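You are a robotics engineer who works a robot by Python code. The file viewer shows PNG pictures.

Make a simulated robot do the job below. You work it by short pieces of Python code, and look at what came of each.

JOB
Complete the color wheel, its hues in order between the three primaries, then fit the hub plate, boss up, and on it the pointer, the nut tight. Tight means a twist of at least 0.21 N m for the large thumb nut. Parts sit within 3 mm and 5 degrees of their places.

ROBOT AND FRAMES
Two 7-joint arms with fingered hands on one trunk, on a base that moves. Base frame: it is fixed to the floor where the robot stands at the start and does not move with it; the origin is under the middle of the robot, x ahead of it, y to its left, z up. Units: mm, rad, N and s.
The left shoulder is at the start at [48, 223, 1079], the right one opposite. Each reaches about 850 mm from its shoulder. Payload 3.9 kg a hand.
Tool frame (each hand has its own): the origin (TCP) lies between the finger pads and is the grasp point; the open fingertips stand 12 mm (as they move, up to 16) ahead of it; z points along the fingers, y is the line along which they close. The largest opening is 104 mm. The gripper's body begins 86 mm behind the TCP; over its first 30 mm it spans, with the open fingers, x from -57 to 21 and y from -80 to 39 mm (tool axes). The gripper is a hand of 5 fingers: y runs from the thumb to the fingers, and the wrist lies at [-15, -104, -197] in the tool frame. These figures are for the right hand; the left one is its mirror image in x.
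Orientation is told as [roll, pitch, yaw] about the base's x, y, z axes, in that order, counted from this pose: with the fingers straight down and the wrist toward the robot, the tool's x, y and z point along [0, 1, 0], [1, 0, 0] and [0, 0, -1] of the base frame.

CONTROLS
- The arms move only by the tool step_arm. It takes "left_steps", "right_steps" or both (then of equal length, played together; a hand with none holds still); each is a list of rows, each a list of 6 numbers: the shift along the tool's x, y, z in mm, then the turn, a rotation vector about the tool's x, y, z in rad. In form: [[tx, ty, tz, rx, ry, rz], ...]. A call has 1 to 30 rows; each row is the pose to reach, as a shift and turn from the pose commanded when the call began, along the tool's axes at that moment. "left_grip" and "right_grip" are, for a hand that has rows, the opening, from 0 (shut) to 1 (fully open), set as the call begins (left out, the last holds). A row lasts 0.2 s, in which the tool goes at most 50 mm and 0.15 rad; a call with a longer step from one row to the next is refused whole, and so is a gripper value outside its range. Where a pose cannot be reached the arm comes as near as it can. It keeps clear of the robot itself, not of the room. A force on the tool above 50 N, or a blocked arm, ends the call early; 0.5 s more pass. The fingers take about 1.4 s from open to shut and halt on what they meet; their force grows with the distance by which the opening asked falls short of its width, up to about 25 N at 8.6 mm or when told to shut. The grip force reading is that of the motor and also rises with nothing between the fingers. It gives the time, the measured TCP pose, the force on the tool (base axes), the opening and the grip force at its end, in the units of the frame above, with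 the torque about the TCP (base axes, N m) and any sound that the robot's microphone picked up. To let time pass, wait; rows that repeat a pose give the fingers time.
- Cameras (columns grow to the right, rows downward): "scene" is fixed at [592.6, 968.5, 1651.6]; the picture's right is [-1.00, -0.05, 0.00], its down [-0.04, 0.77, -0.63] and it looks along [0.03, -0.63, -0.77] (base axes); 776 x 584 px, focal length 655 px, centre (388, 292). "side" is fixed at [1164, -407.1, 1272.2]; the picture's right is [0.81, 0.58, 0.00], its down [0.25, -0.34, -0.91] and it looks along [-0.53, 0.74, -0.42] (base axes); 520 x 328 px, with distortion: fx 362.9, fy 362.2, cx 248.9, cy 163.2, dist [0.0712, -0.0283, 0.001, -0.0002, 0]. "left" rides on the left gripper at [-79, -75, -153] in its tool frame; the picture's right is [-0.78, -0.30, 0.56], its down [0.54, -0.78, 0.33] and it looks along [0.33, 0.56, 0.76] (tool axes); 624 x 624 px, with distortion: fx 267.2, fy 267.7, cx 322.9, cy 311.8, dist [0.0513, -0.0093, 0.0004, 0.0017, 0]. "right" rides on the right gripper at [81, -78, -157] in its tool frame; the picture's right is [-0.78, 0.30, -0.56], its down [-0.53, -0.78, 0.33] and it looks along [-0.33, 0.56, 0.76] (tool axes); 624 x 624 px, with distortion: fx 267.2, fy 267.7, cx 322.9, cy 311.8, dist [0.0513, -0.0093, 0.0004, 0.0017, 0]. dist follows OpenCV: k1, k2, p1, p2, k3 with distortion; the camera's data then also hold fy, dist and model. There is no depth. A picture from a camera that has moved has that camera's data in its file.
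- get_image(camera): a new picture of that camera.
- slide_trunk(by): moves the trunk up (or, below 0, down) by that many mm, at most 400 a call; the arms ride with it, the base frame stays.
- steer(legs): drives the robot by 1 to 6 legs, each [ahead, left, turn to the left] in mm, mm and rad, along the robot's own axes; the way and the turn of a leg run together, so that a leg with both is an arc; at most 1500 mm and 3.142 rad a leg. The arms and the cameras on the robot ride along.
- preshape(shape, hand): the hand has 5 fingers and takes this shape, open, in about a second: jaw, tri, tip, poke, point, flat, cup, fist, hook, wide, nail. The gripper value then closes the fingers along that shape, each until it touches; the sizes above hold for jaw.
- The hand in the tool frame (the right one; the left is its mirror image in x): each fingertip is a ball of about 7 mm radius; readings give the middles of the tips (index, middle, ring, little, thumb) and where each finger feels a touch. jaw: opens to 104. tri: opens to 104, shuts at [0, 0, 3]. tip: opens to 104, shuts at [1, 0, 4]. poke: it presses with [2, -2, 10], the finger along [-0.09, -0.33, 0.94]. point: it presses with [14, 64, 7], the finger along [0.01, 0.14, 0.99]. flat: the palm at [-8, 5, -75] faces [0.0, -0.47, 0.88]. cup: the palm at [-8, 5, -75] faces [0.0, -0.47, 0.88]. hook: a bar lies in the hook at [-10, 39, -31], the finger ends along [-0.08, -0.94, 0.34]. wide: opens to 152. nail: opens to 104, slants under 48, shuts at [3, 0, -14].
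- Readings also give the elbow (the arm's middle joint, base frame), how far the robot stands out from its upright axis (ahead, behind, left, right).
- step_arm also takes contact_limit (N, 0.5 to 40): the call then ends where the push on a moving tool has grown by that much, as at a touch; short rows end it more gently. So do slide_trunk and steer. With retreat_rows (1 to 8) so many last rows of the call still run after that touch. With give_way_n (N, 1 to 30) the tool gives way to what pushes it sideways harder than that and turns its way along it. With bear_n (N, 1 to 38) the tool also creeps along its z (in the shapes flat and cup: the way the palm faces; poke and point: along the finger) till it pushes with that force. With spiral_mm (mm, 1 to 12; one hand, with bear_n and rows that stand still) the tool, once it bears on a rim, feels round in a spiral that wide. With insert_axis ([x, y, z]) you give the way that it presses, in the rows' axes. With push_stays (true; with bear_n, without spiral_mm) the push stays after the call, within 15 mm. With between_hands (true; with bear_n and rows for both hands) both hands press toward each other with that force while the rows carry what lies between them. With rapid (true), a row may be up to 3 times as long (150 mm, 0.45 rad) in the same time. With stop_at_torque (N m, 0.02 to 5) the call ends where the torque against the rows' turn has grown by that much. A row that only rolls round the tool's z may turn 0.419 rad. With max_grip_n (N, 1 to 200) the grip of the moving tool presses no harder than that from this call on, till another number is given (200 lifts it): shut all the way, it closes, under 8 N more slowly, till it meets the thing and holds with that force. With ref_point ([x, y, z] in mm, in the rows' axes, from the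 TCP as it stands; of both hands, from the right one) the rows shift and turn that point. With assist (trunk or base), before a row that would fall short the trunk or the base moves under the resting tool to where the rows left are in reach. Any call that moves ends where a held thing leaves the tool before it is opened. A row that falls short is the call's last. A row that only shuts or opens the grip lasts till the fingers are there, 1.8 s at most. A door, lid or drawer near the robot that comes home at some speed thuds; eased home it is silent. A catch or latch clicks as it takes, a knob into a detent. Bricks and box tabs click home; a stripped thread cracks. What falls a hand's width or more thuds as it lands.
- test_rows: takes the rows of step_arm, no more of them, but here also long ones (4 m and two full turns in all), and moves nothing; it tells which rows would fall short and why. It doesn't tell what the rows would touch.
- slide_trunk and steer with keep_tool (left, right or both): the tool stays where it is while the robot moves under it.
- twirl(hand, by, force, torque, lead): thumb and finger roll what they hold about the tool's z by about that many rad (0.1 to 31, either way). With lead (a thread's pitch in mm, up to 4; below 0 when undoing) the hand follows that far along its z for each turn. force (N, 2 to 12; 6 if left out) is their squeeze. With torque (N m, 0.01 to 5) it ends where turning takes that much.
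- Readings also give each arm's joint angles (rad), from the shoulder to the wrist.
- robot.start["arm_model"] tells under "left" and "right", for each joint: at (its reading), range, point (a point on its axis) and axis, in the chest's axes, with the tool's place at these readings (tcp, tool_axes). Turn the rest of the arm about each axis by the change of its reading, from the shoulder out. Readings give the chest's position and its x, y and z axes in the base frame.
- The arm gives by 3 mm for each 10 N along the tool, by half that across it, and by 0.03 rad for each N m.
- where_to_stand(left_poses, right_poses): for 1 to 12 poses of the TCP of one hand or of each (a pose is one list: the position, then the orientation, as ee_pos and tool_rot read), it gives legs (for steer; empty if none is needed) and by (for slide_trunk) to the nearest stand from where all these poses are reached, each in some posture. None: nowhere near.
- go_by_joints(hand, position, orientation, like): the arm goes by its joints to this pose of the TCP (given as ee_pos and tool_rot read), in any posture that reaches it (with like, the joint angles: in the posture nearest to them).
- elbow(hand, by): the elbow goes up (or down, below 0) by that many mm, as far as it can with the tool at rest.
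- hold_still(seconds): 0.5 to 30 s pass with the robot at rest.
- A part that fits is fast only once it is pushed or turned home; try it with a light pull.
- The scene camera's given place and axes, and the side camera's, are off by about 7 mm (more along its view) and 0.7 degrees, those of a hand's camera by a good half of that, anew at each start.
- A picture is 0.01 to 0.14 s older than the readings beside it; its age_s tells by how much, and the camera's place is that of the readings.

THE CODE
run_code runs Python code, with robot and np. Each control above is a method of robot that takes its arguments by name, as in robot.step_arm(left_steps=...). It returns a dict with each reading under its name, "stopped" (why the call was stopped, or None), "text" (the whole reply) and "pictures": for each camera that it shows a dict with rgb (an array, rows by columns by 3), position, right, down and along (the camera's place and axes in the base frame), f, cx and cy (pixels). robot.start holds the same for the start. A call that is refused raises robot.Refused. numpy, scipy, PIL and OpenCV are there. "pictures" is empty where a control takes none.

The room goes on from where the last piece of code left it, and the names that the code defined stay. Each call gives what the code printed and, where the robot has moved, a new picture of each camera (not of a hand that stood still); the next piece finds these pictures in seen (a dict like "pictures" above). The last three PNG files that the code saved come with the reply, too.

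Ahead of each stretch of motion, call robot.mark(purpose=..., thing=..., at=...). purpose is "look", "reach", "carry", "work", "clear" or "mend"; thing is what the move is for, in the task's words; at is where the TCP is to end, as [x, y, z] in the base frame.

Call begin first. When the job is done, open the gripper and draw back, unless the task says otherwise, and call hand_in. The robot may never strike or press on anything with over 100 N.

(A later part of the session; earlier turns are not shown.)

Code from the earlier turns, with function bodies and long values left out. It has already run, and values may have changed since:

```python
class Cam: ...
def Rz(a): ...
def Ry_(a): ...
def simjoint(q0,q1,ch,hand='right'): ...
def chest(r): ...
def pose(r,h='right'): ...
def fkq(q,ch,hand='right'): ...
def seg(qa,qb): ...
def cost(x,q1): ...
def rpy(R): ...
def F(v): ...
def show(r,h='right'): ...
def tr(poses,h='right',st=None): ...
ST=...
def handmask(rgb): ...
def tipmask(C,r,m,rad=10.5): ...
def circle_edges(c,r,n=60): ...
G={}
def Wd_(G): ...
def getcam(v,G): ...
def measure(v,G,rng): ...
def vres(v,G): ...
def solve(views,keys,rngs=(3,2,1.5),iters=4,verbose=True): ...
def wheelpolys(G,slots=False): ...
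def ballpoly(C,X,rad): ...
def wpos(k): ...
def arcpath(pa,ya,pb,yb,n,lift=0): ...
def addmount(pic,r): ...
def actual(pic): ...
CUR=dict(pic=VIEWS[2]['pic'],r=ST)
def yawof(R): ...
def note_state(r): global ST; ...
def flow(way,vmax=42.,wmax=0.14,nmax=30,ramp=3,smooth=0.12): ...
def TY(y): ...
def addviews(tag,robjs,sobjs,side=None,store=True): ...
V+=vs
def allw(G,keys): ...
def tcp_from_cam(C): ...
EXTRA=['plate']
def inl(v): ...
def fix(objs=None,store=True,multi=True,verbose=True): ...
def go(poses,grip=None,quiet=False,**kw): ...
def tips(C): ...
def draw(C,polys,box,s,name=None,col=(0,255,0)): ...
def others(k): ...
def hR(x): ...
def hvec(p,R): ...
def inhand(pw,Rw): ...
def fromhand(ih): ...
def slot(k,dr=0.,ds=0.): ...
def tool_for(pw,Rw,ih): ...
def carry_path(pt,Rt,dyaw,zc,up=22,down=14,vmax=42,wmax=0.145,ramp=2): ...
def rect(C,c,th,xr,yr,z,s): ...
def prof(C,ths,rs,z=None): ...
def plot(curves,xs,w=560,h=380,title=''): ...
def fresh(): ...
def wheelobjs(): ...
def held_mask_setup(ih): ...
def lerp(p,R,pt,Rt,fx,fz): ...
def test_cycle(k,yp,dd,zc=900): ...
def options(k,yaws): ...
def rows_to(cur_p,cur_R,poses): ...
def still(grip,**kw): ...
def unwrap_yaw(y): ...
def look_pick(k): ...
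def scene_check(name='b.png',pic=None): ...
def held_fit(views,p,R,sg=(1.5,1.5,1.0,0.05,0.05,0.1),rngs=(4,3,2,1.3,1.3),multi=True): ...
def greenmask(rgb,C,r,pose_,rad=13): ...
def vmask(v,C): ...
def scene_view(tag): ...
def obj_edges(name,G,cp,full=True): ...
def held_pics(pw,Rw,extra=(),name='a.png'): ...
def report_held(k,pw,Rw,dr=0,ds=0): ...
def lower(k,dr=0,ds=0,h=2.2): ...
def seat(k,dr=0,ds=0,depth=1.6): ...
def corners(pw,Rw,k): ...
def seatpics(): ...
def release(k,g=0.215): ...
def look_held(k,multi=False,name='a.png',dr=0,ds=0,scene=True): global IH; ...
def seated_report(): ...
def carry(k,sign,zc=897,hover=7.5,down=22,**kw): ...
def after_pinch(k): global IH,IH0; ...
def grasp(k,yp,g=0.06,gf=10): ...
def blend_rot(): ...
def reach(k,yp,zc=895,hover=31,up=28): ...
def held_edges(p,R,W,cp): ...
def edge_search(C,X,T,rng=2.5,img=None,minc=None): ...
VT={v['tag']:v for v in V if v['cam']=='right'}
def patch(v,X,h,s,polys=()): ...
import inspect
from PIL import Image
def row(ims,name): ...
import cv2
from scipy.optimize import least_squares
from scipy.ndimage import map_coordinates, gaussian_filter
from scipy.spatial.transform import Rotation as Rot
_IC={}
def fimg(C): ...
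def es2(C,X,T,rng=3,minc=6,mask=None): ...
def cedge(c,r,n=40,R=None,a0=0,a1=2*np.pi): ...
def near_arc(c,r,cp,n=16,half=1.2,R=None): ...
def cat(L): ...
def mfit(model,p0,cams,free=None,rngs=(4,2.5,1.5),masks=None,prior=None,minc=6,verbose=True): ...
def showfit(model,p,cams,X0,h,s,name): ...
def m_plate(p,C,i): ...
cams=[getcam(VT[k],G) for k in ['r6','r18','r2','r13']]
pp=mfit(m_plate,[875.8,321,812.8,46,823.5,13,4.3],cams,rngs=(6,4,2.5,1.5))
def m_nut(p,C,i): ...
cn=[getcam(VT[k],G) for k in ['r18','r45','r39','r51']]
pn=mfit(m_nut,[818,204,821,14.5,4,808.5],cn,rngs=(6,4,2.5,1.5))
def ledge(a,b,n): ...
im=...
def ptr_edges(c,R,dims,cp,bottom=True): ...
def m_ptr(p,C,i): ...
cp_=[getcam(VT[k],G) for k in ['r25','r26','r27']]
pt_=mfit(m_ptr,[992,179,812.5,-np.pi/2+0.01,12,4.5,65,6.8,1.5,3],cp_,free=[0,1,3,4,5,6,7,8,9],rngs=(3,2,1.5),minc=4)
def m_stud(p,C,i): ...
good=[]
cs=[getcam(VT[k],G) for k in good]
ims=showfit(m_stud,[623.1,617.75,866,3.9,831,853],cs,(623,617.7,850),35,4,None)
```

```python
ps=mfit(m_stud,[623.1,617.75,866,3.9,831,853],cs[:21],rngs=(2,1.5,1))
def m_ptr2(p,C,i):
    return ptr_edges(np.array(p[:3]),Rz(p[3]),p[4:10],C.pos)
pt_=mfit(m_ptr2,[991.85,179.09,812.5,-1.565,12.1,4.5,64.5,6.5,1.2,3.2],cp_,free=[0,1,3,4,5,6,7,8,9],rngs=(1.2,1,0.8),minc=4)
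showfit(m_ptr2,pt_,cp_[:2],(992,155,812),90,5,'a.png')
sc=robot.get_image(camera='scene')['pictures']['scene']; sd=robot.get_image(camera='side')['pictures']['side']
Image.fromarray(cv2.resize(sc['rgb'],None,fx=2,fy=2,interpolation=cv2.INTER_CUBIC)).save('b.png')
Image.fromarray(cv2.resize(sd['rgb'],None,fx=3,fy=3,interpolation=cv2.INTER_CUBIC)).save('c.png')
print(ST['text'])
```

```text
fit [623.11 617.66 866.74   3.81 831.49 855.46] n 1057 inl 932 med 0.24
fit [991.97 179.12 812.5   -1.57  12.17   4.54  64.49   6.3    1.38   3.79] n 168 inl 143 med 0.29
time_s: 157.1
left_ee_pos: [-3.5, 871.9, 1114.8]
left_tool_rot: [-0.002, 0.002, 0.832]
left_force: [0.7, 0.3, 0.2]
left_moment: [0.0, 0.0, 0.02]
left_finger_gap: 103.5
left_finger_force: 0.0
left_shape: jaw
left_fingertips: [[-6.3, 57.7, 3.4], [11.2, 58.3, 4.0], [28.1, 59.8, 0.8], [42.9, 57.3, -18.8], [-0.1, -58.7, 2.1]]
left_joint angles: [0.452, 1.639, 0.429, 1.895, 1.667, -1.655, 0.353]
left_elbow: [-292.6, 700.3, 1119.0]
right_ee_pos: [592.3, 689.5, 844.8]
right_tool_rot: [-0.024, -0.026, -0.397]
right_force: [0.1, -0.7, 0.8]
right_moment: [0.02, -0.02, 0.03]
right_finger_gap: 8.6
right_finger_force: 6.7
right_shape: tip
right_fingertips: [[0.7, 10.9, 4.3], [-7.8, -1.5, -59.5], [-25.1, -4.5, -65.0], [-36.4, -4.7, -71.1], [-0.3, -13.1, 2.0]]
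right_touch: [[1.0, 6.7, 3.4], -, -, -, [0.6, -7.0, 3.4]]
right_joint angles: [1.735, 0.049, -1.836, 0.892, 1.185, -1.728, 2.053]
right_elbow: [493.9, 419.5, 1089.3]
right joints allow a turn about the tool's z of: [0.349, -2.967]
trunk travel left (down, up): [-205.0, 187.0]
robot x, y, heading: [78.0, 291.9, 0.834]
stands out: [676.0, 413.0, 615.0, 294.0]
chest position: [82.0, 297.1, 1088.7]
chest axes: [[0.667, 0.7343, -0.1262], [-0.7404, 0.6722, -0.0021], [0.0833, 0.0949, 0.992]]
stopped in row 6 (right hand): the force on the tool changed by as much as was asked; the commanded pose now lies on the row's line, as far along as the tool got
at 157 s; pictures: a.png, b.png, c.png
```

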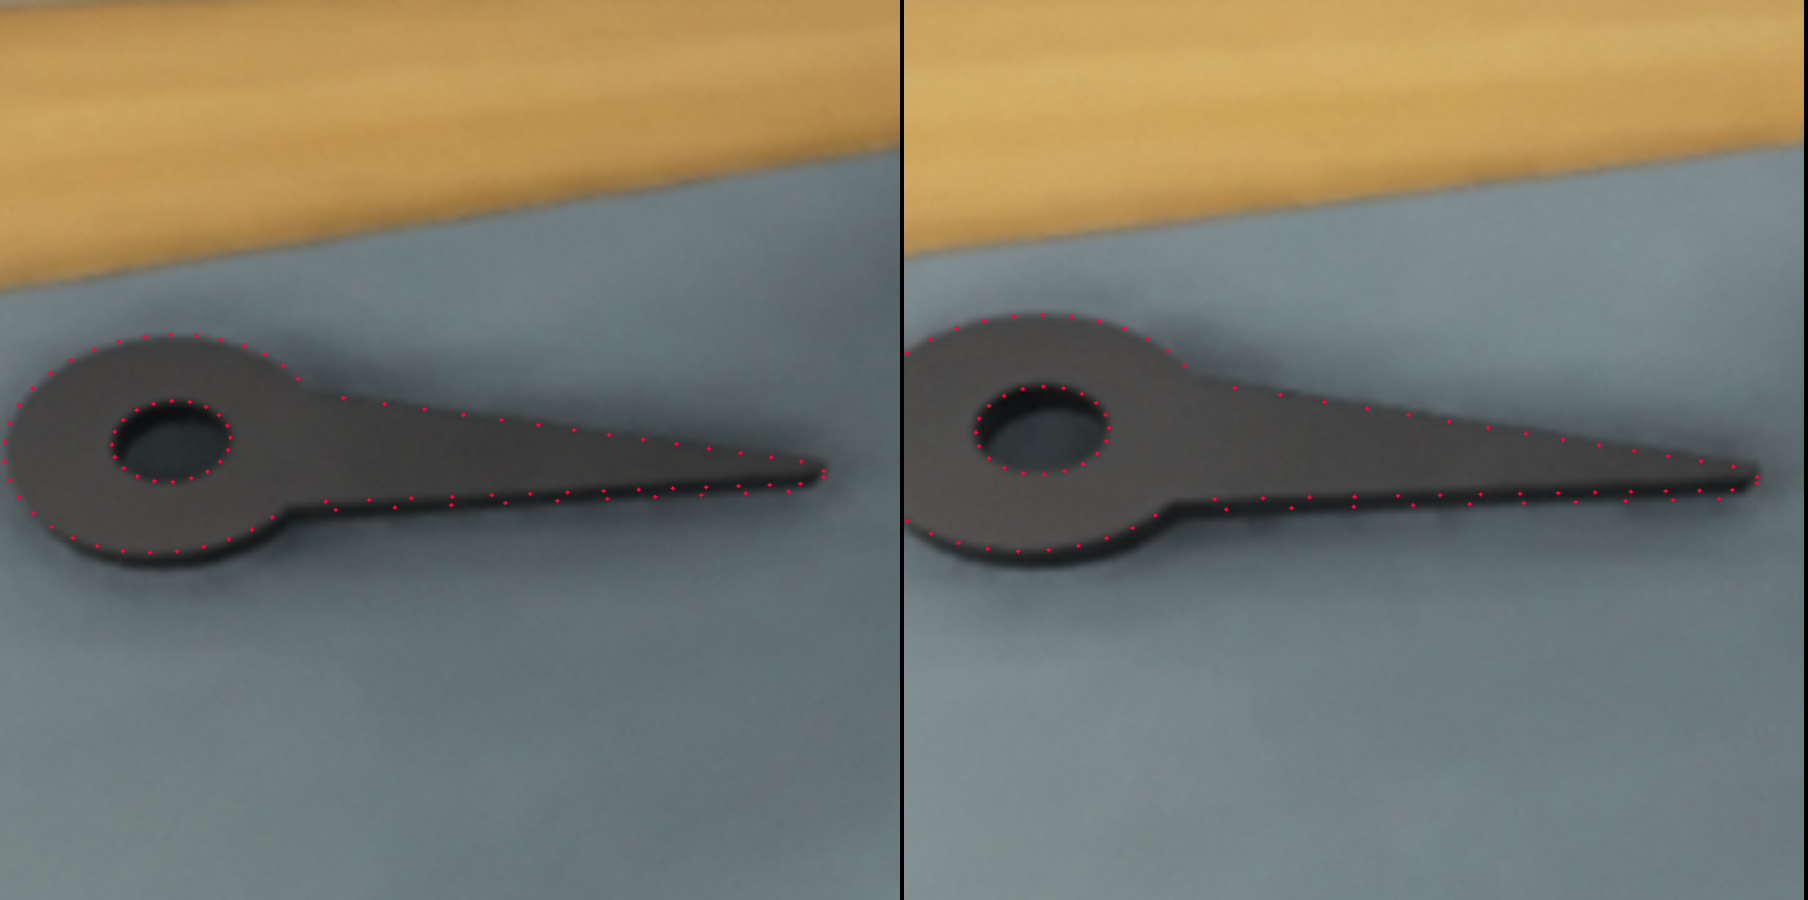

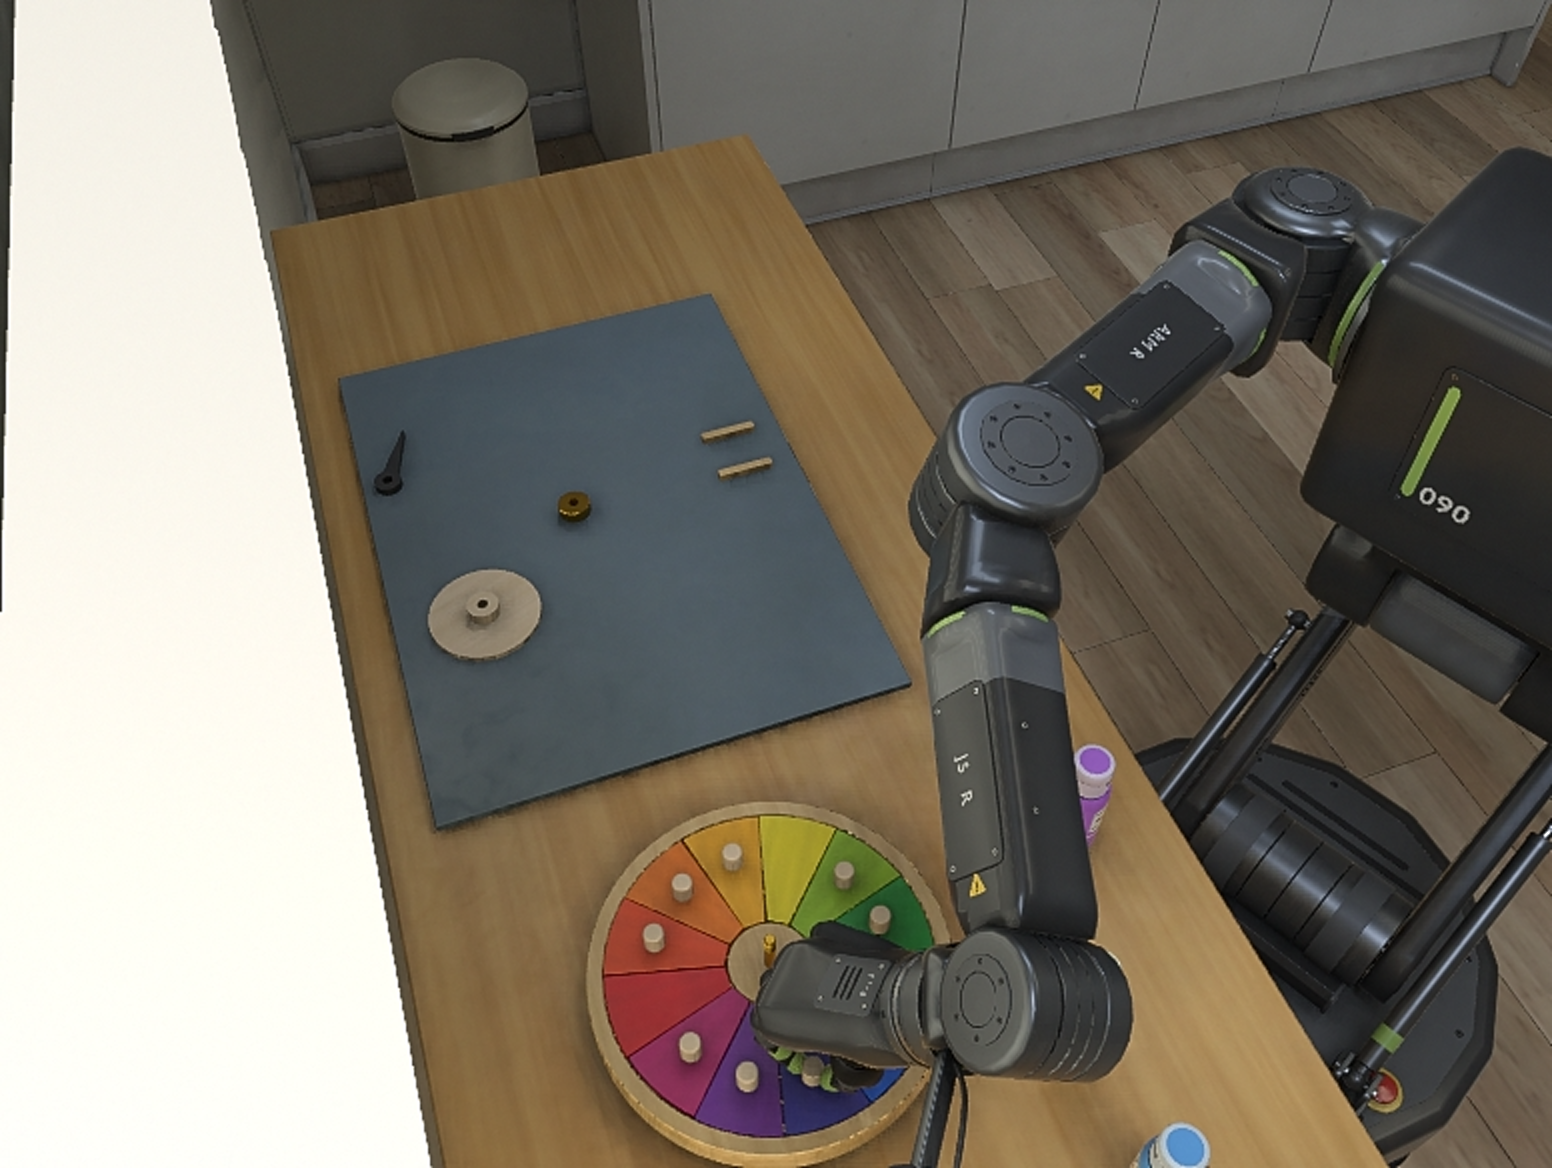

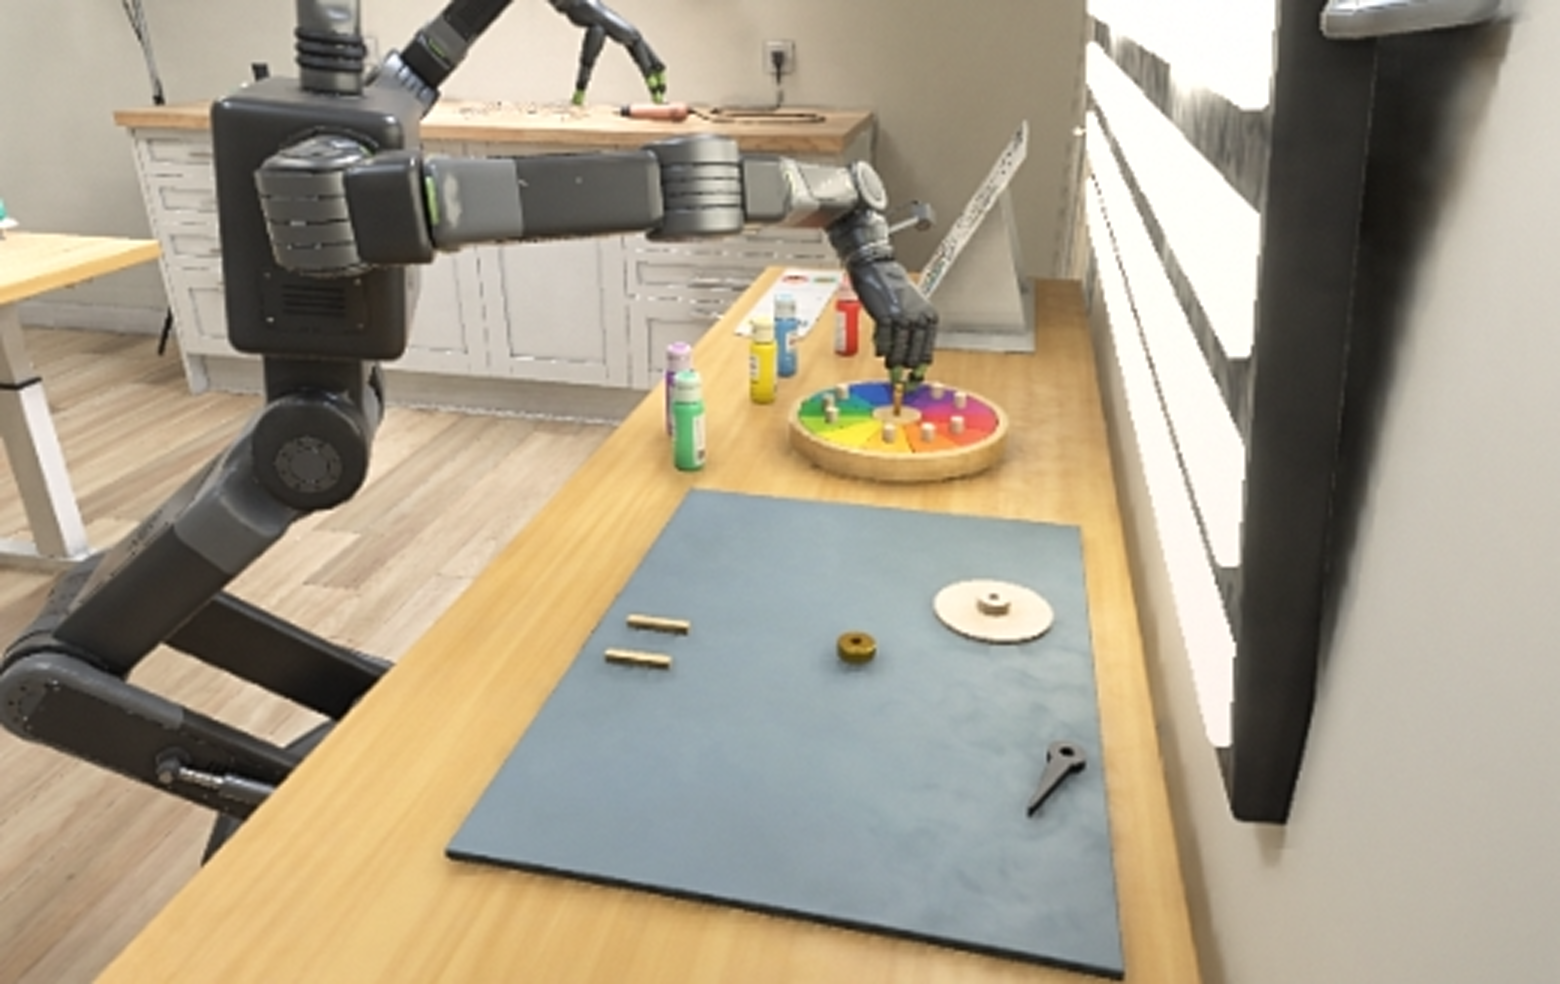

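```python
STUD=np.array([623.11,617.68,866.7]); PLD=pp.copy(); PTD=pt_.copy(); NUTD=pn.copy()
lp=robot.get_image(camera='left')['pictures']['left']
Image.fromarray(cv2.resize(lp['rgb'],None,fx=2,fy=2,interpolation=cv2.INTER_CUBIC)).save('a.png')
# check that plate, nut and pointer still lie where measured (scene camera)
Cs=Cam(sc,G['cam_scene'])
ims=showfit(m_plate,pp,[Cs],(875.8,321,815),40,6,None)+showfit(m_nut,pn,[Cs],(819,203,815),20,12,None)+showfit(m_ptr2,pt_,[Cs],(992,155,812),30,8,None)
row(ims,'b.png')
yw=np.radians(-10); Rt=TY(yw)
pt=np.array([875.8,320.95,838.])-Rt@np.array([0.7,-1.0,0])
p0,R0=CUR['pose']
P=carry_path(pt,Rt,yw-yawof(R0),908,up=42,down=14)
for p,R in P: print(np.round(p,0),round(np.degrees(yawof(R))),round(np.linalg.norm(p[:2]-STUD[:2])))
print(tr(P))
```

```text
[593. 689. 861.] -23 78
[599. 681. 888.] -23 68
[622. 651. 896.] -22 33
[646. 620. 902.] -21 23
[670. 589. 906.] -20 55
[694. 558. 908.] -18 93
[718. 527. 908.] -17 131
[742. 495. 908.] -16 170
[766. 464. 908.] -15 210
[790. 433. 906.] -14 249
[813. 402. 900.] -13 287
[836. 372. 889.] -12 325
[857. 345. 870.] -11 359
[873. 325. 853.] -10 385
[877. 320. 838.] -10 391
every row is in reach
at 157 s; pictures: scene, side, a.png, b.png
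```

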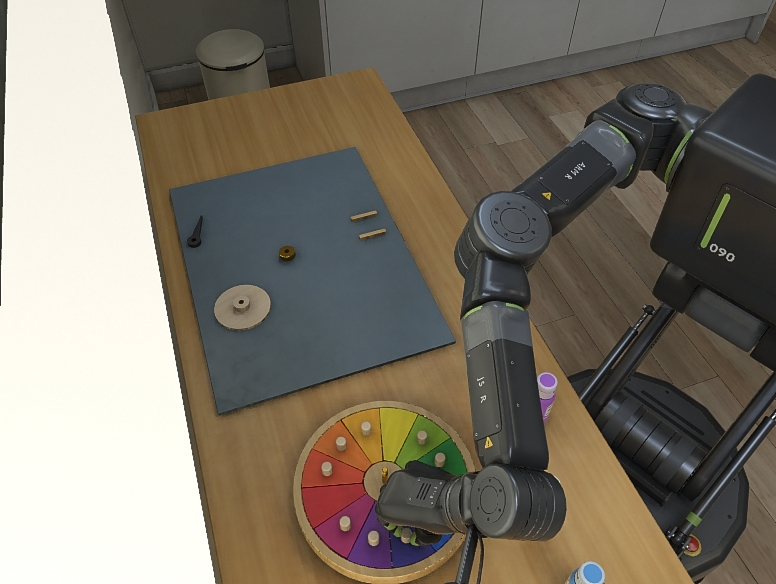

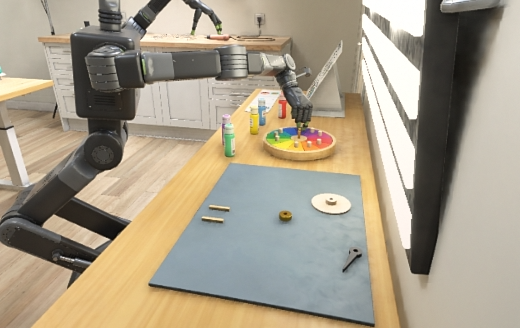

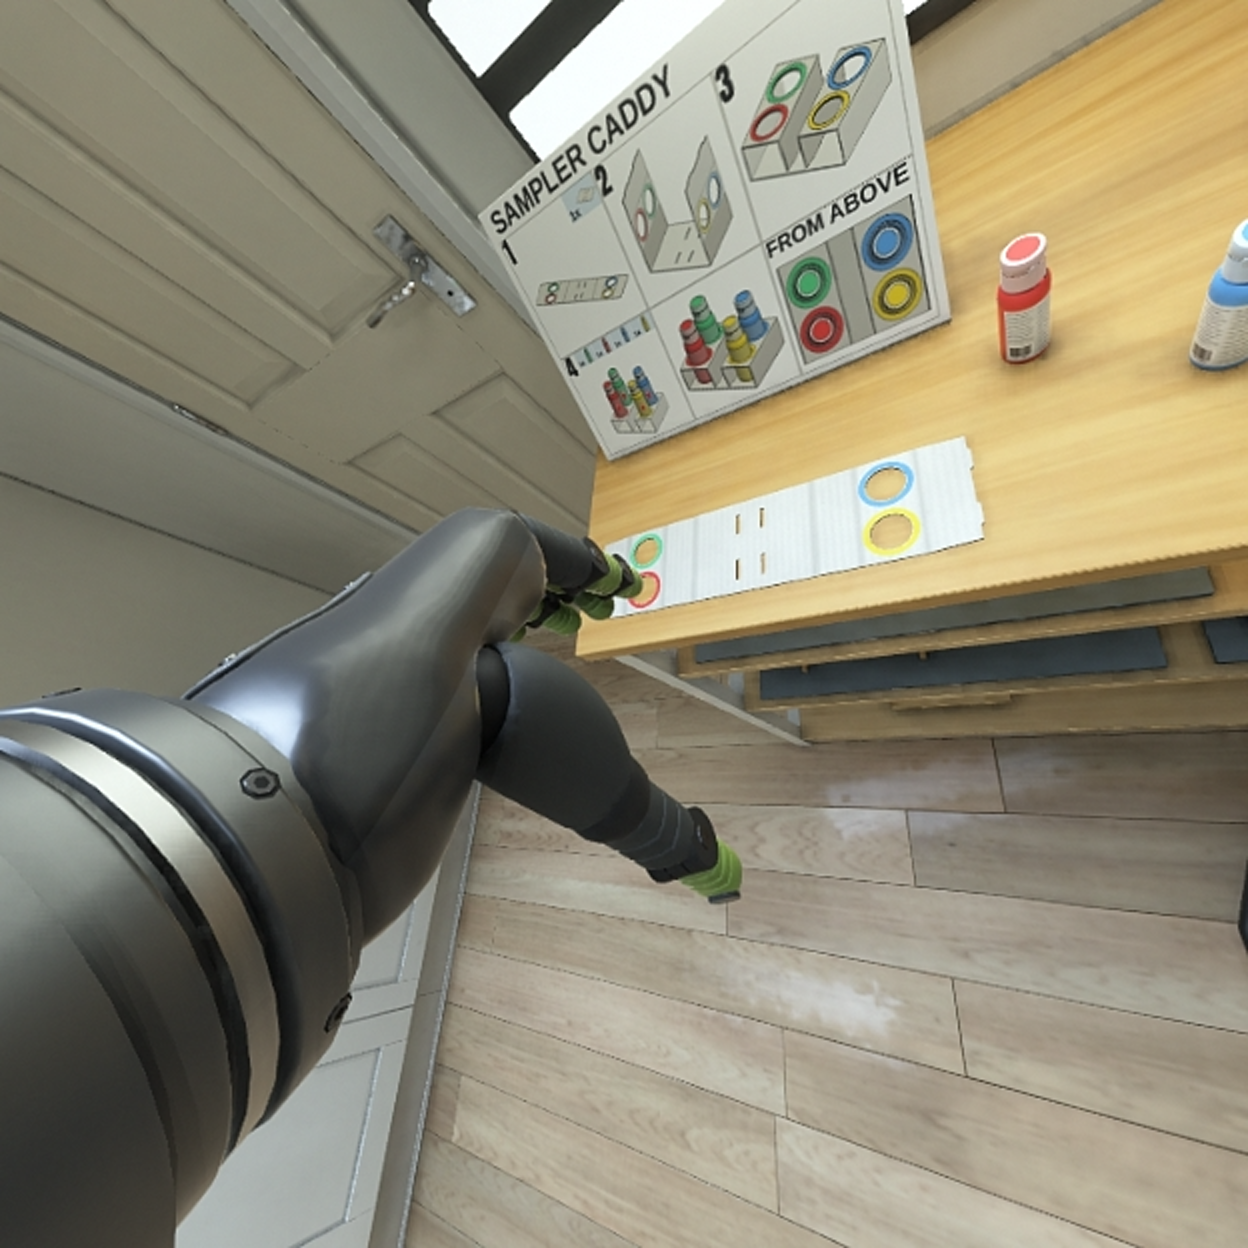

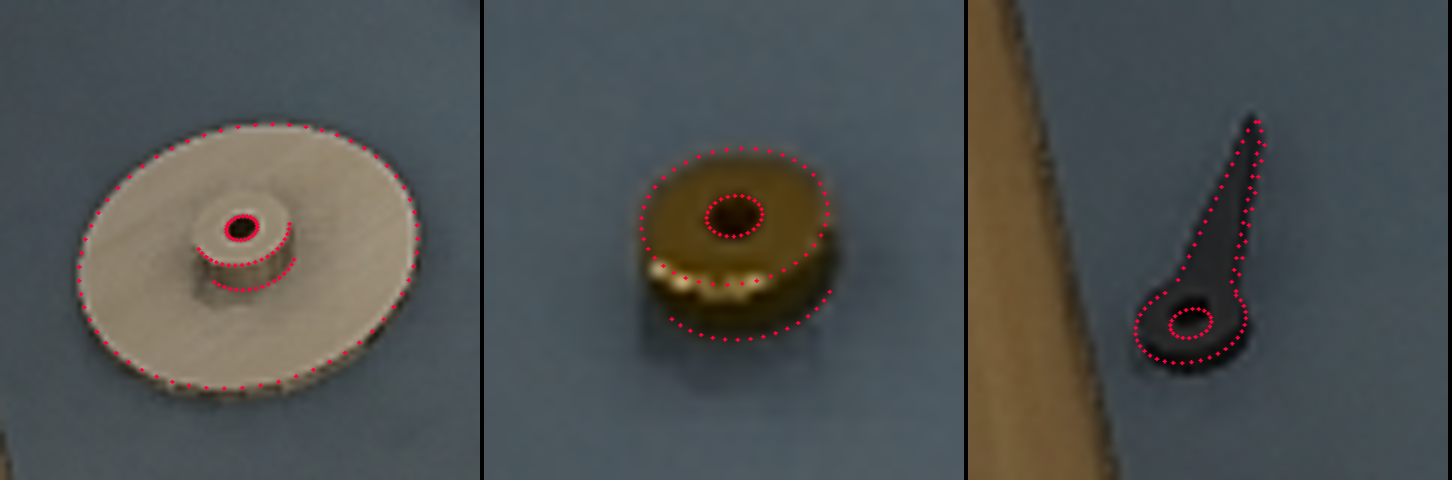

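```python
release('indigo'); blend_rot(); CUR['held']=None
p0,R0=CUR['pose']
P=carry_path(pt,Rt,yw-yawof(R0),910,up=46,down=16)
robot.mark(purpose='reach',thing='hub plate',at=F(pt))
r=go(P,grip=0.40)
print(ST['right_fingertips'],ST['right_finger_gap'])
fix()
C=getcam(CUR['view'],G)
q=mfit(m_plate,pp,[C],free=[0,1],rngs=(3,2,1.5))
showfit(m_plate,q,[C],(875.8,321,815),110,4,'a.png')
scene_check()
```

```text
open 24.2 [1.2, -0.3, 1.2] [None, None, None, None, [3.9, -25.6, 11.7]]
stopped: None | t 162.7 pos [877.6, 321.6, 839.7] rot [-0.005, -0.008, -0.172] F [-0.4, -0.4, 0.8] M [-0.01, 0.02, -0.01] gap 39.5 ff 0.2
   q [1.854, 1.162, -1.944, 1.344, 1.026, -1.159, 1.37] elbow [589.9, 85.1, 1097.7] chest [83.8, 296.6, 1087.6]
   >> right joints allow a turn about the tool's z of: [1.222, -1.745]
[[0.1, 27.7, 3.8], [-9.0, -3.7, -46.1], [-24.8, -7.5, -56.6], [-35.3, -8.2, -62.4], [0.2, -28.9, 2.9]] 39.5
fix r63 [ 0.61  -0.189  0.645  0.     0.001 -0.   ] tcp [877.93 321.69 839.95] [-0.003 -0.009 -0.171] {'plate': (24, 24)}
fit [875.78 320.95 812.81  46.03 823.68  12.89   4.19] n 108 inl 107 med 0.1
wheel shift [ 0.041 -0.306 -0.     0.005] {'prim0': (26, 28), 'prim1': (24, 28), 'prim2': (28, 28), 'rimo': (62, 72), 'rimi': (26, 48), 'hubc': (23, 23), 'stud': (12, 12)}
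   redor [ 1.28 -0.77] -0.34 (45, 57)
   orange [1.39 0.24] 0.71 (50, 58)
   magenta [ 0.77 -0.11] 0.03 (41, 51)
   lime [0.24 0.69] -0.03 (35, 59)
   amber [-0.51 -0.3 ] -0.96 (44, 57)
   green [0.29 0.42] 1.75 (37, 56)
   teal [1.21 0.48] -0.1 (57, 59)
   violet [ 1.08 -0.04] -0.63 (51, 57)
   indigo [0.82 0.85] -0.29 (42, 58)
at 163 s; pictures: scene, right, side, a.png, b.png
```

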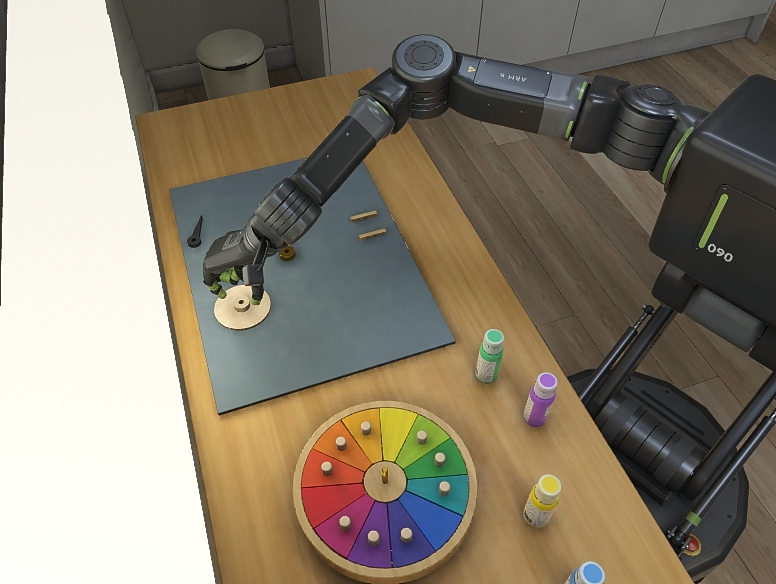

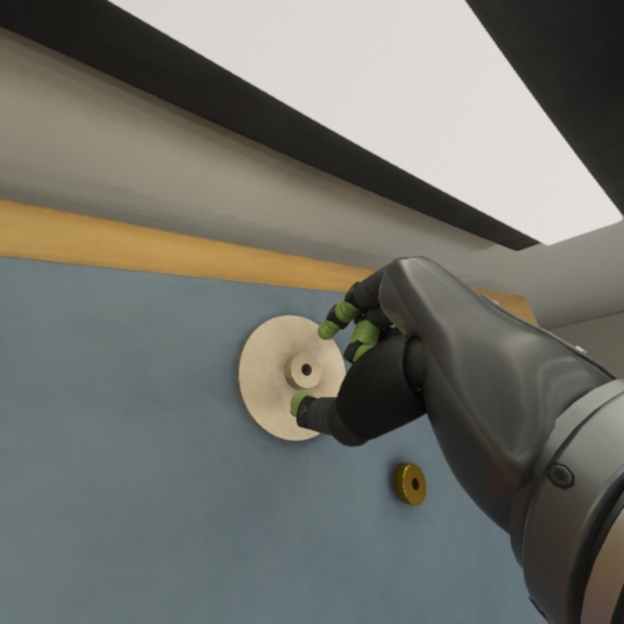

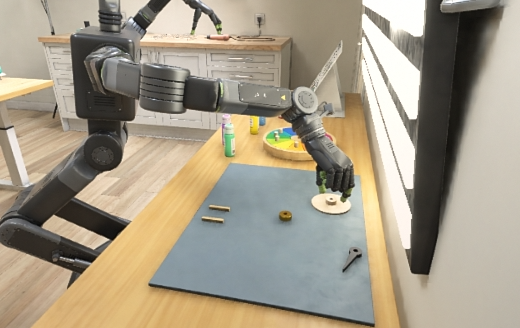

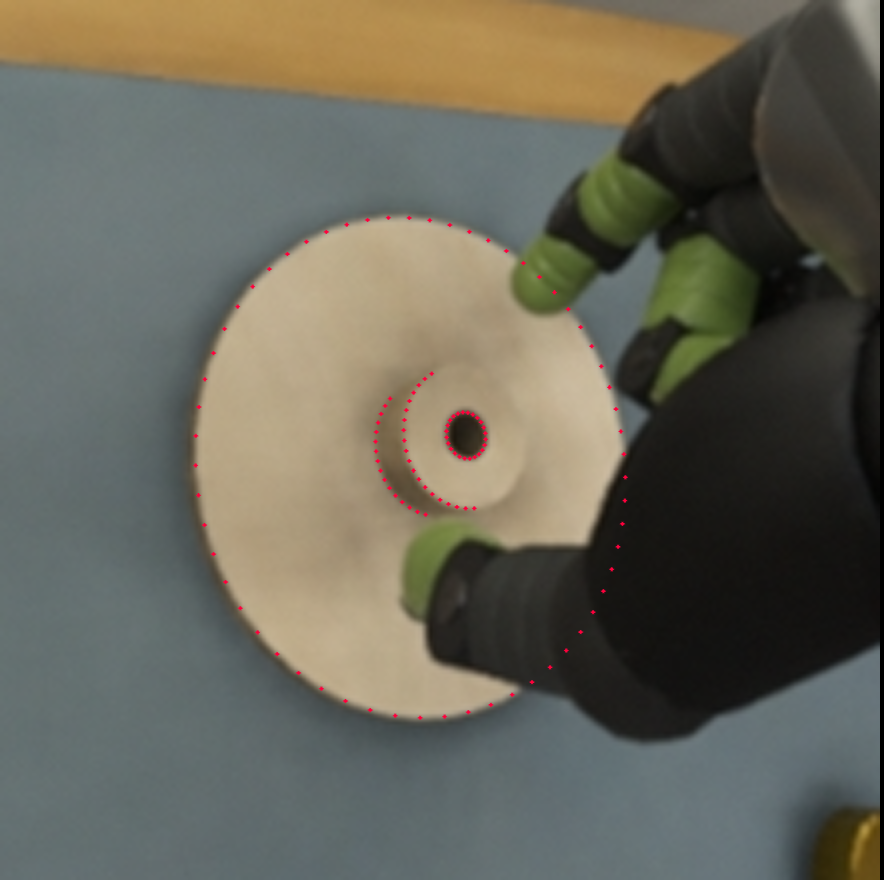

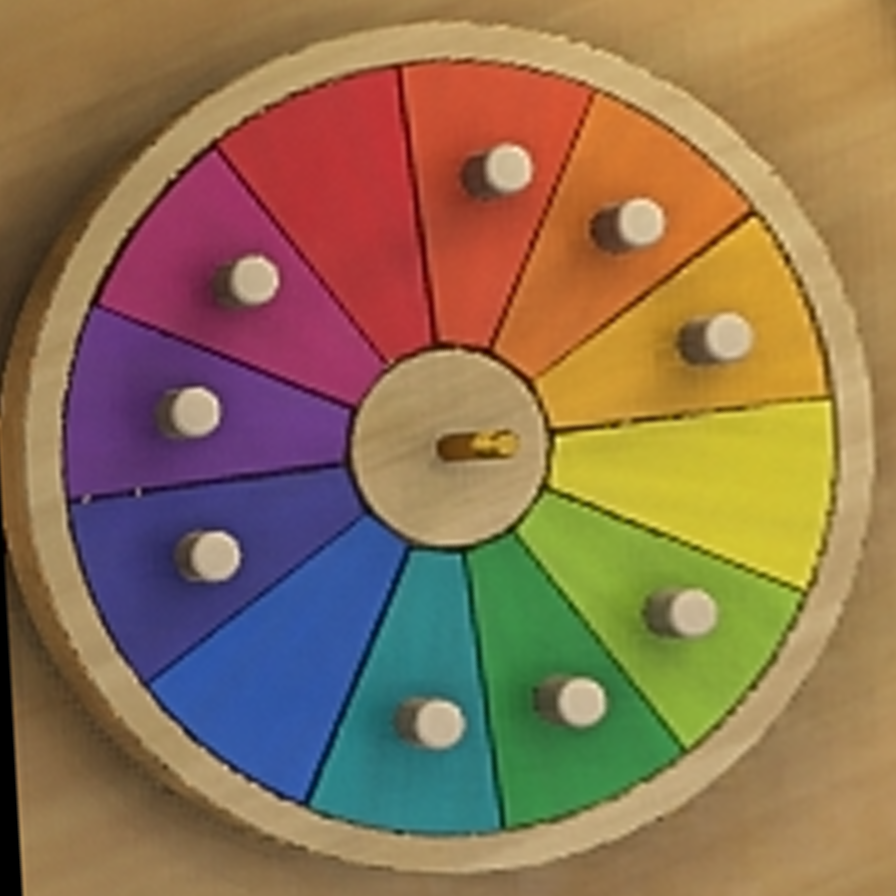

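```python
p0,R0=CUR['pose']
pg=np.array([875.78,320.95,826.4])-Rt@np.array([0.6,-0.8,0]); 
robot.mark(purpose='reach',thing='hub plate',at=F(pg))
P=lerp(p0,R0,pg,Rt,[0.6,1,1],[0.4,0.8,1])
r=go(P,contact_limit=2.5)
print(ST['right_touch'])
fix()
print('plate in hand',CUR['pose'][1].T@(np.array([875.78,320.95,812.81])-CUR['pose'][0]))
```

```text
stopped: None | t 163.9 pos [875.6, 319.5, 826.1] rot [0.004, 0.001, -0.172] F [0.0, 0.0, -0.8] M [-0.01, 0.01, 0.04] gap 39.5 ff 0.0
   q [1.824, 1.164, -1.943, 1.339, 1.03, -1.131, 1.382] elbow [590.7, 83.7, 1091.5] chest [83.8, 296.6, 1087.6]
   >> right joints allow a turn about the tool's z of: [1.222, -1.745]
Traceback (most recent call last):
  File "code83", line 6, in <module>
    print(ST['right_touch'])
          ~~^^^^^^^^^^^^^^^
KeyError: 'right_touch'
at 164 s; pictures: scene, right, side
```

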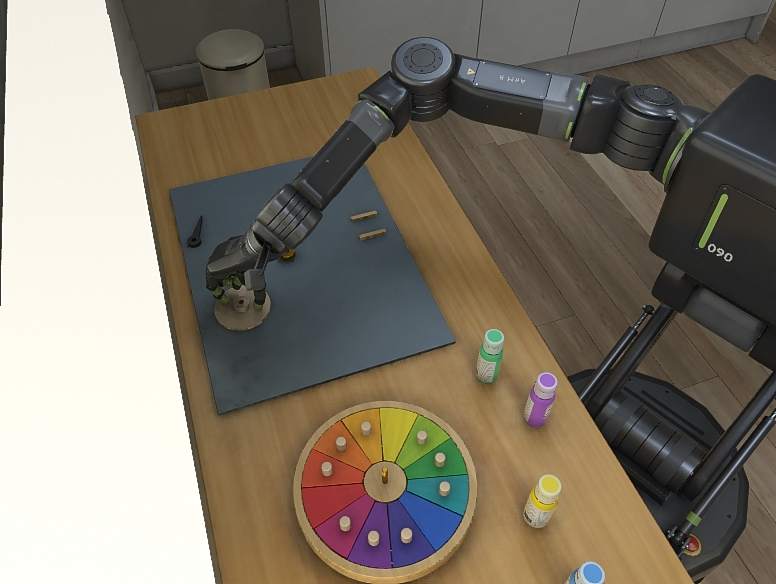

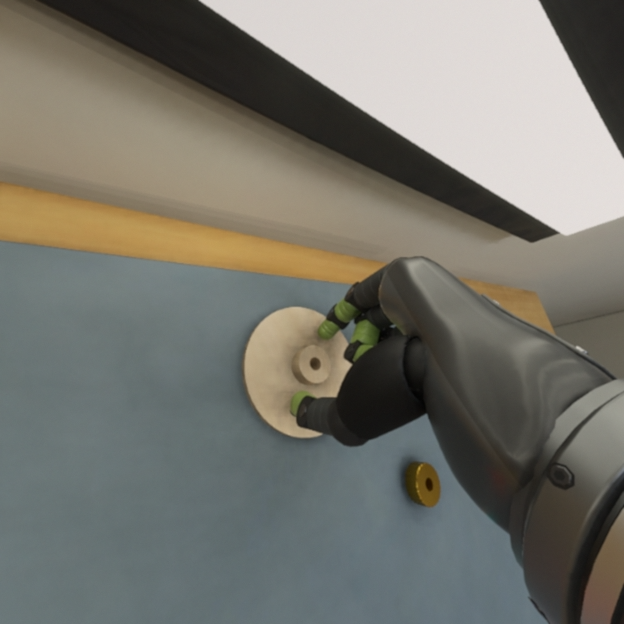

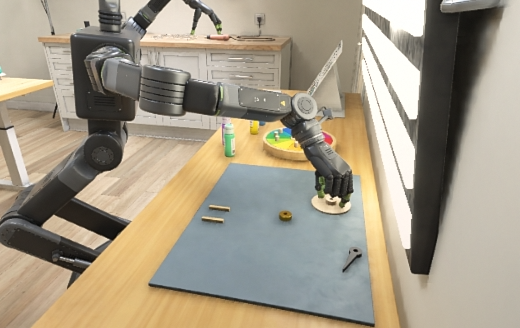

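```python
fix()
print('plate in hand',CUR['pose'][1].T@(np.array([875.78,320.95,812.81])-CUR['pose'][0]))
C=getcam(CUR['view'],G)
q=mfit(m_plate,pp,[C],free=[0,1],rngs=(3,2,1.5))
showfit(m_plate,q,[C],(875.8,321,815),90,5,'a.png')
print(ST['right_fingertips'])
```

```text
fix r64 [ 0.011 -0.579  0.275  0.001  0.    -0.   ] tcp [876.61 320.18 826.35] [ 0.004  0.002 -0.17 ] {'plate': (22, 22)}
plate in hand [ 0.566 -0.925 13.549]
fit [875.75 321.   812.81  46.03 823.68  12.89   4.19] n 103 inl 100 med 0.13
[[0.1, 27.7, 3.8], [-9.0, -3.7, -46.1], [-24.8, -7.5, -56.6], [-35.3, -8.2, -62.4], [0.2, -28.9, 2.9]]
at 164 s; pictures: a.png
```

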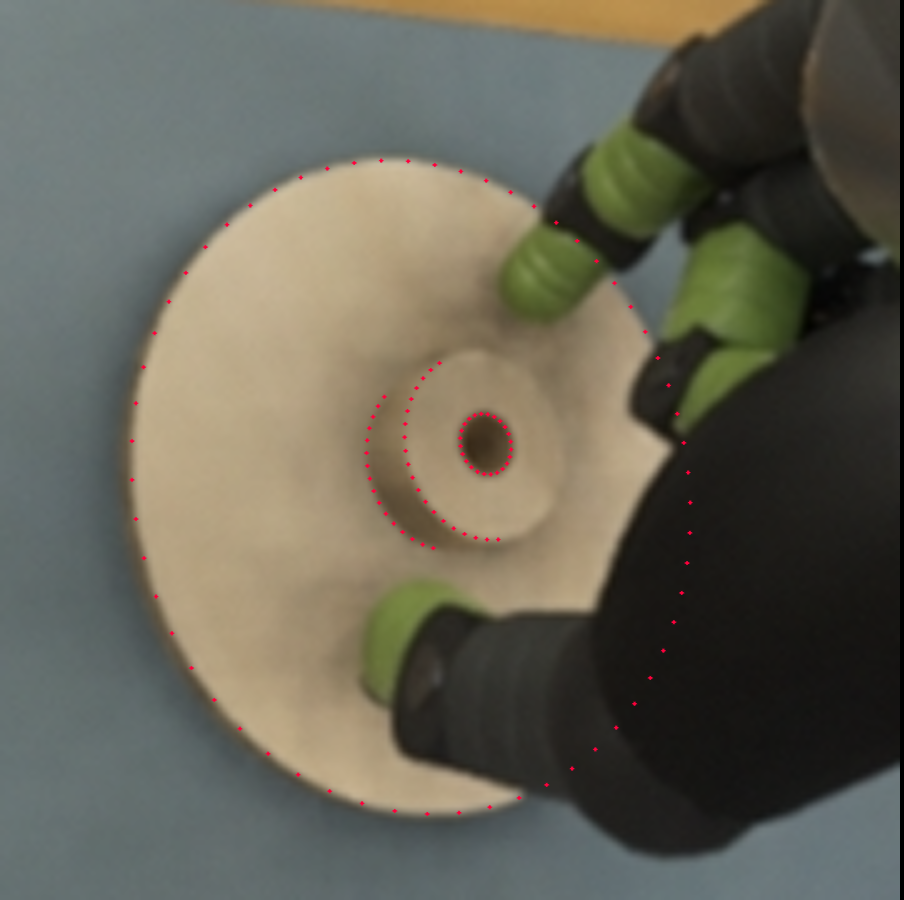

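```python
r=still(0.0,max_grip_n=10); show(r)
print(ST['right_fingertips'],ST.get('right_touch'))
def rotxy(a,b): return Rot.from_rotvec([a,b,0]).as_matrix()
def handmask(C,d=3):
    im=np.ascontiguousarray(C.rgb); hsv=cv2.cvtColor(im,cv2.COLOR_RGB2HSV)
    g=(hsv[...,0]>=30)&(hsv[...,0]<=50)&(hsv[...,1]>80)&(hsv[...,2]<175)
    dark=cv2.morphologyEx((hsv[...,2]<75).astype(np.uint8)&(hsv[...,1]<70).astype(np.uint8),cv2.MORPH_OPEN,np.ones((9,9),np.uint8))
    g=cv2.morphologyEx(g.astype(np.uint8),cv2.MORPH_OPEN,np.ones((3,3),np.uint8))
    return cv2.dilate(g|dark,np.ones((2*d+1,2*d+1),np.uint8))
def m_hplate(p,C,i):
    c=np.array(p[:3]); R=rotxy(p[3],p[4]); top=c+R[:,2]*10.87
    return cat([cedge(c,46.03,90,R),near_arc(top,12.89,C.pos,20,1.4,R),near_arc(c,12.89,C.pos,16,1.1,R),cedge(top,4.19,24,R)])
C=Cam(CUR['pic'],None) if False else None
fix()
C=getcam(CUR['view'],G)
q=mfit(m_hplate,[875.78,320.95,812.81,0,0],[C],rngs=(3,2,1.5),masks=[handmask(C)])
print(np.degrees(q[3:]))
showfit(m_hplate,q,[C],(875.8,321,815),90,5,'a.png')
```

```text
stopped: None | t 165.4 pos [875.6, 319.6, 826.0] rot [0.002, 0.001, -0.172] F [0.0, -0.3, 0.4] M [-0.01, 0.02, 0.01] gap 18.7 ff 10.2
   q [1.824, 1.164, -1.943, 1.339, 1.028, -1.131, 1.382] elbow [590.7, 83.7, 1091.5] chest [83.8, 296.6, 1087.6]
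   >> left_mean force: [-0.15, -0.06, -0.2]
   >> right_mean force: [0.17, 0.01, 0.34]
   >> right_touch: [[1.1, 9.8, 4.4], -, -, -, [-0.9, -15.5, 2.5]]
   >> right joints allow a turn about the tool's z of: [1.222, -1.745]
[[0.8, 14.4, 4.1], [-7.4, -2.9, -52.2], [-24.6, -6.3, -60.7], [-35.3, -8.7, -67.0], [0.1, -20.4, 3.1]] [[1.1, 9.8, 4.4], None, None, None, [-0.9, -15.5, 2.5]]
Traceback (most recent call last):
  File "code23", line 57, in measure
    C=getcam(v,G); mk=vmask(v,C); M={}
                      ~~~~~^^^^^
  File "code43", line 14, in vmask
    return _vm(v,C)
  File "code37", line 17, in vmask
    m=tipmask(C,v['r'],handmask(v['pic']['rgb'])); m=cv2.dilate(m,np.ones((5,5),np.uint8))
                       ~~~~~~~~^^^^^^^^^^^^^^^^^
  File "code85", line 5, in handmask
    im=np.ascontiguousarray(C.rgb); hsv=cv2.cvtColor(im,cv2.COLOR_RGB2HSV)
                            ^^^^^
AttributeError: 'numpy.ndarray' object has no attribute 'rgb'
at 165 s; pictures: scene, right, side
```

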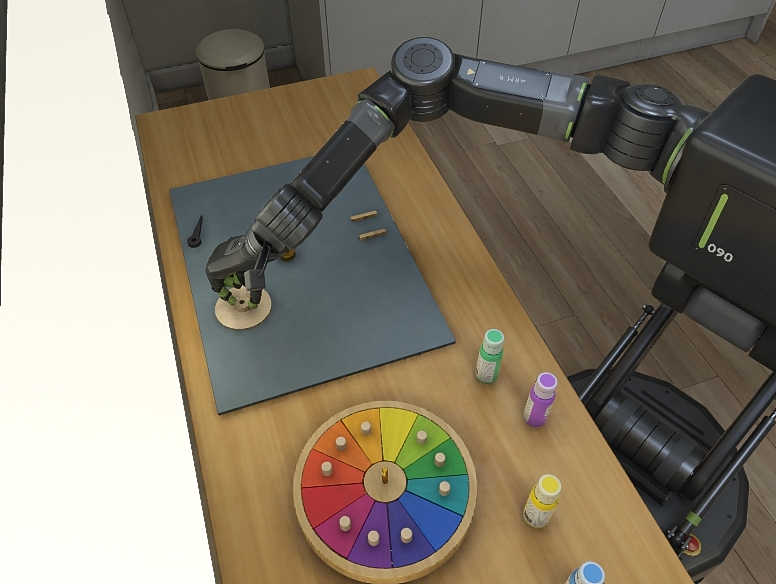

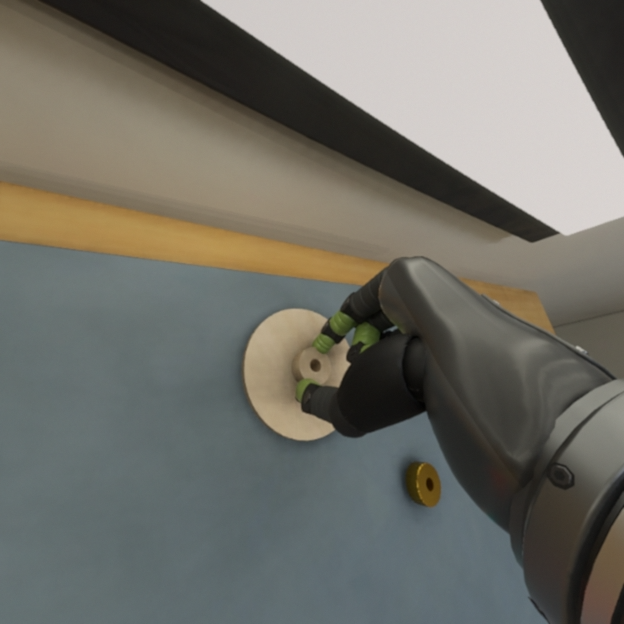

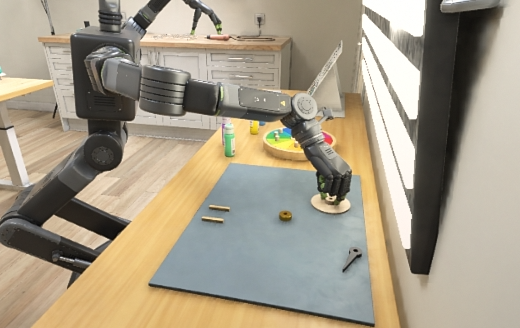

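```python
BODY=np.array([(398,256),(420,256),(442,265),(540,330),(588,348),(624,378),(624,624),(543,624),(510,566),(508,536),(468,504),(438,456),(424,415),(395,426),(355,440),(342,425),(340,392),(352,365),(362,345),(362,320),(358,290),(380,268)],np.int32)
def handmask(rgb):
    hsv=cv2.cvtColor(np.ascontiguousarray(rgb),cv2.COLOR_RGB2HSV)
    m=np.zeros(rgb.shape[:2],np.uint8); cv2.fillPoly(m,[BODY],1)
    zone=np.zeros_like(m); zone[270:460,275:400]=1
    dark=((hsv[...,2]<85)&(hsv[...,1]<90)).astype(np.uint8)&zone
    g=((hsv[...,0]>=33)&(hsv[...,0]<=48)&(hsv[...,1]>80)&(hsv[...,2]<170)).astype(np.uint8)&zone
    f=cv2.morphologyEx(cv2.morphologyEx(dark|g,cv2.MORPH_CLOSE,np.ones((3,3),np.uint8)),cv2.MORPH_OPEN,np.ones((5,5),np.uint8))
    n,lab=cv2.connectedComponents(f|m)
    return (lab==lab[500,560]).astype(np.uint8)
def hmask(C,d=2): return cv2.dilate(handmask(C.rgb),np.ones((2*d+1,2*d+1),np.uint8))
if 'plate' in EXTRA: EXTRA.remove('plate')
vprev=VT['r64']; Cw=getcam(vprev,G)     # arm has not moved since this view
class CamLike:
    def __init__(s,C,rgb): s.C=C; s.rgb=rgb; s.pos=C.pos; s.R=C.R
    def proj(s,X): return s.C.proj(X)
C=CamLike(Cw,CUR['pic']['rgb'])
q=mfit(m_hplate,[874,321,812.81,0,0],[C],rngs=(4,2,1.5),masks=[hmask(C)])
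print(np.degrees(q[3:]))
showfit(m_hplate,q,[C],(875.8,321,815),90,5,'a.png')
im=C.rgb.copy(); im[hmask(C)>0]//=2; im[hmask(C)>0,0]+=100; Image.fromarray(im).save('b.png')
print(CUR['pose'], list(VT)[-3:], [v.get('tag') for v in V[-3:]] if isinstance(V,list) else list(V)[-3:])
```

```text
Traceback (most recent call last):
  File "code86", line 13, in <module>
    vprev=VT['r64']; Cw=getcam(vprev,G)     # arm has not moved since this view
          ~~^^^^^^^
KeyError: 'r64'
at 165 s; pictures: none, as the robot has not moved
```

```python
print(type(V), [v.get('tag') for v in V[-4:]], CUR['view'].get('tag'))
VT.update({v['tag']:v for v in V if v.get('tag')})
vprev=VT['r64']; Cw=getcam(vprev,G)
class CamLike:
    def __init__(s,C,rgb): s.C=C; s.rgb=rgb; s.pos=C.pos; s.R=C.R
    def proj(s,X): return s.C.proj(X)
C=CamLike(Cw,CUR['pic']['rgb'])
q=mfit(m_hplate,[874,321,812.81,0,0],[C],rngs=(4,2,1.5),masks=[hmask(C)])
print(np.degrees(q[3:]))
showfit(m_hplate,q,[C],(875.8,321,815),90,5,'a.png')
im=C.rgb.copy(); mk=hmask(C)>0; im[mk]//=2; im[mk,0]+=100; Image.fromarray(im).save('b.png')
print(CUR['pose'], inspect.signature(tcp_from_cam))
```

```text
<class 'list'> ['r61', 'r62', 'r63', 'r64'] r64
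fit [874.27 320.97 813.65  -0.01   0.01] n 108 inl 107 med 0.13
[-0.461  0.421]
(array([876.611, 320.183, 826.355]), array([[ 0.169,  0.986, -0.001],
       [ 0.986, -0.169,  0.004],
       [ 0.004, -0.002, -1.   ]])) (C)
at 165 s; pictures: a.png, b.png
```

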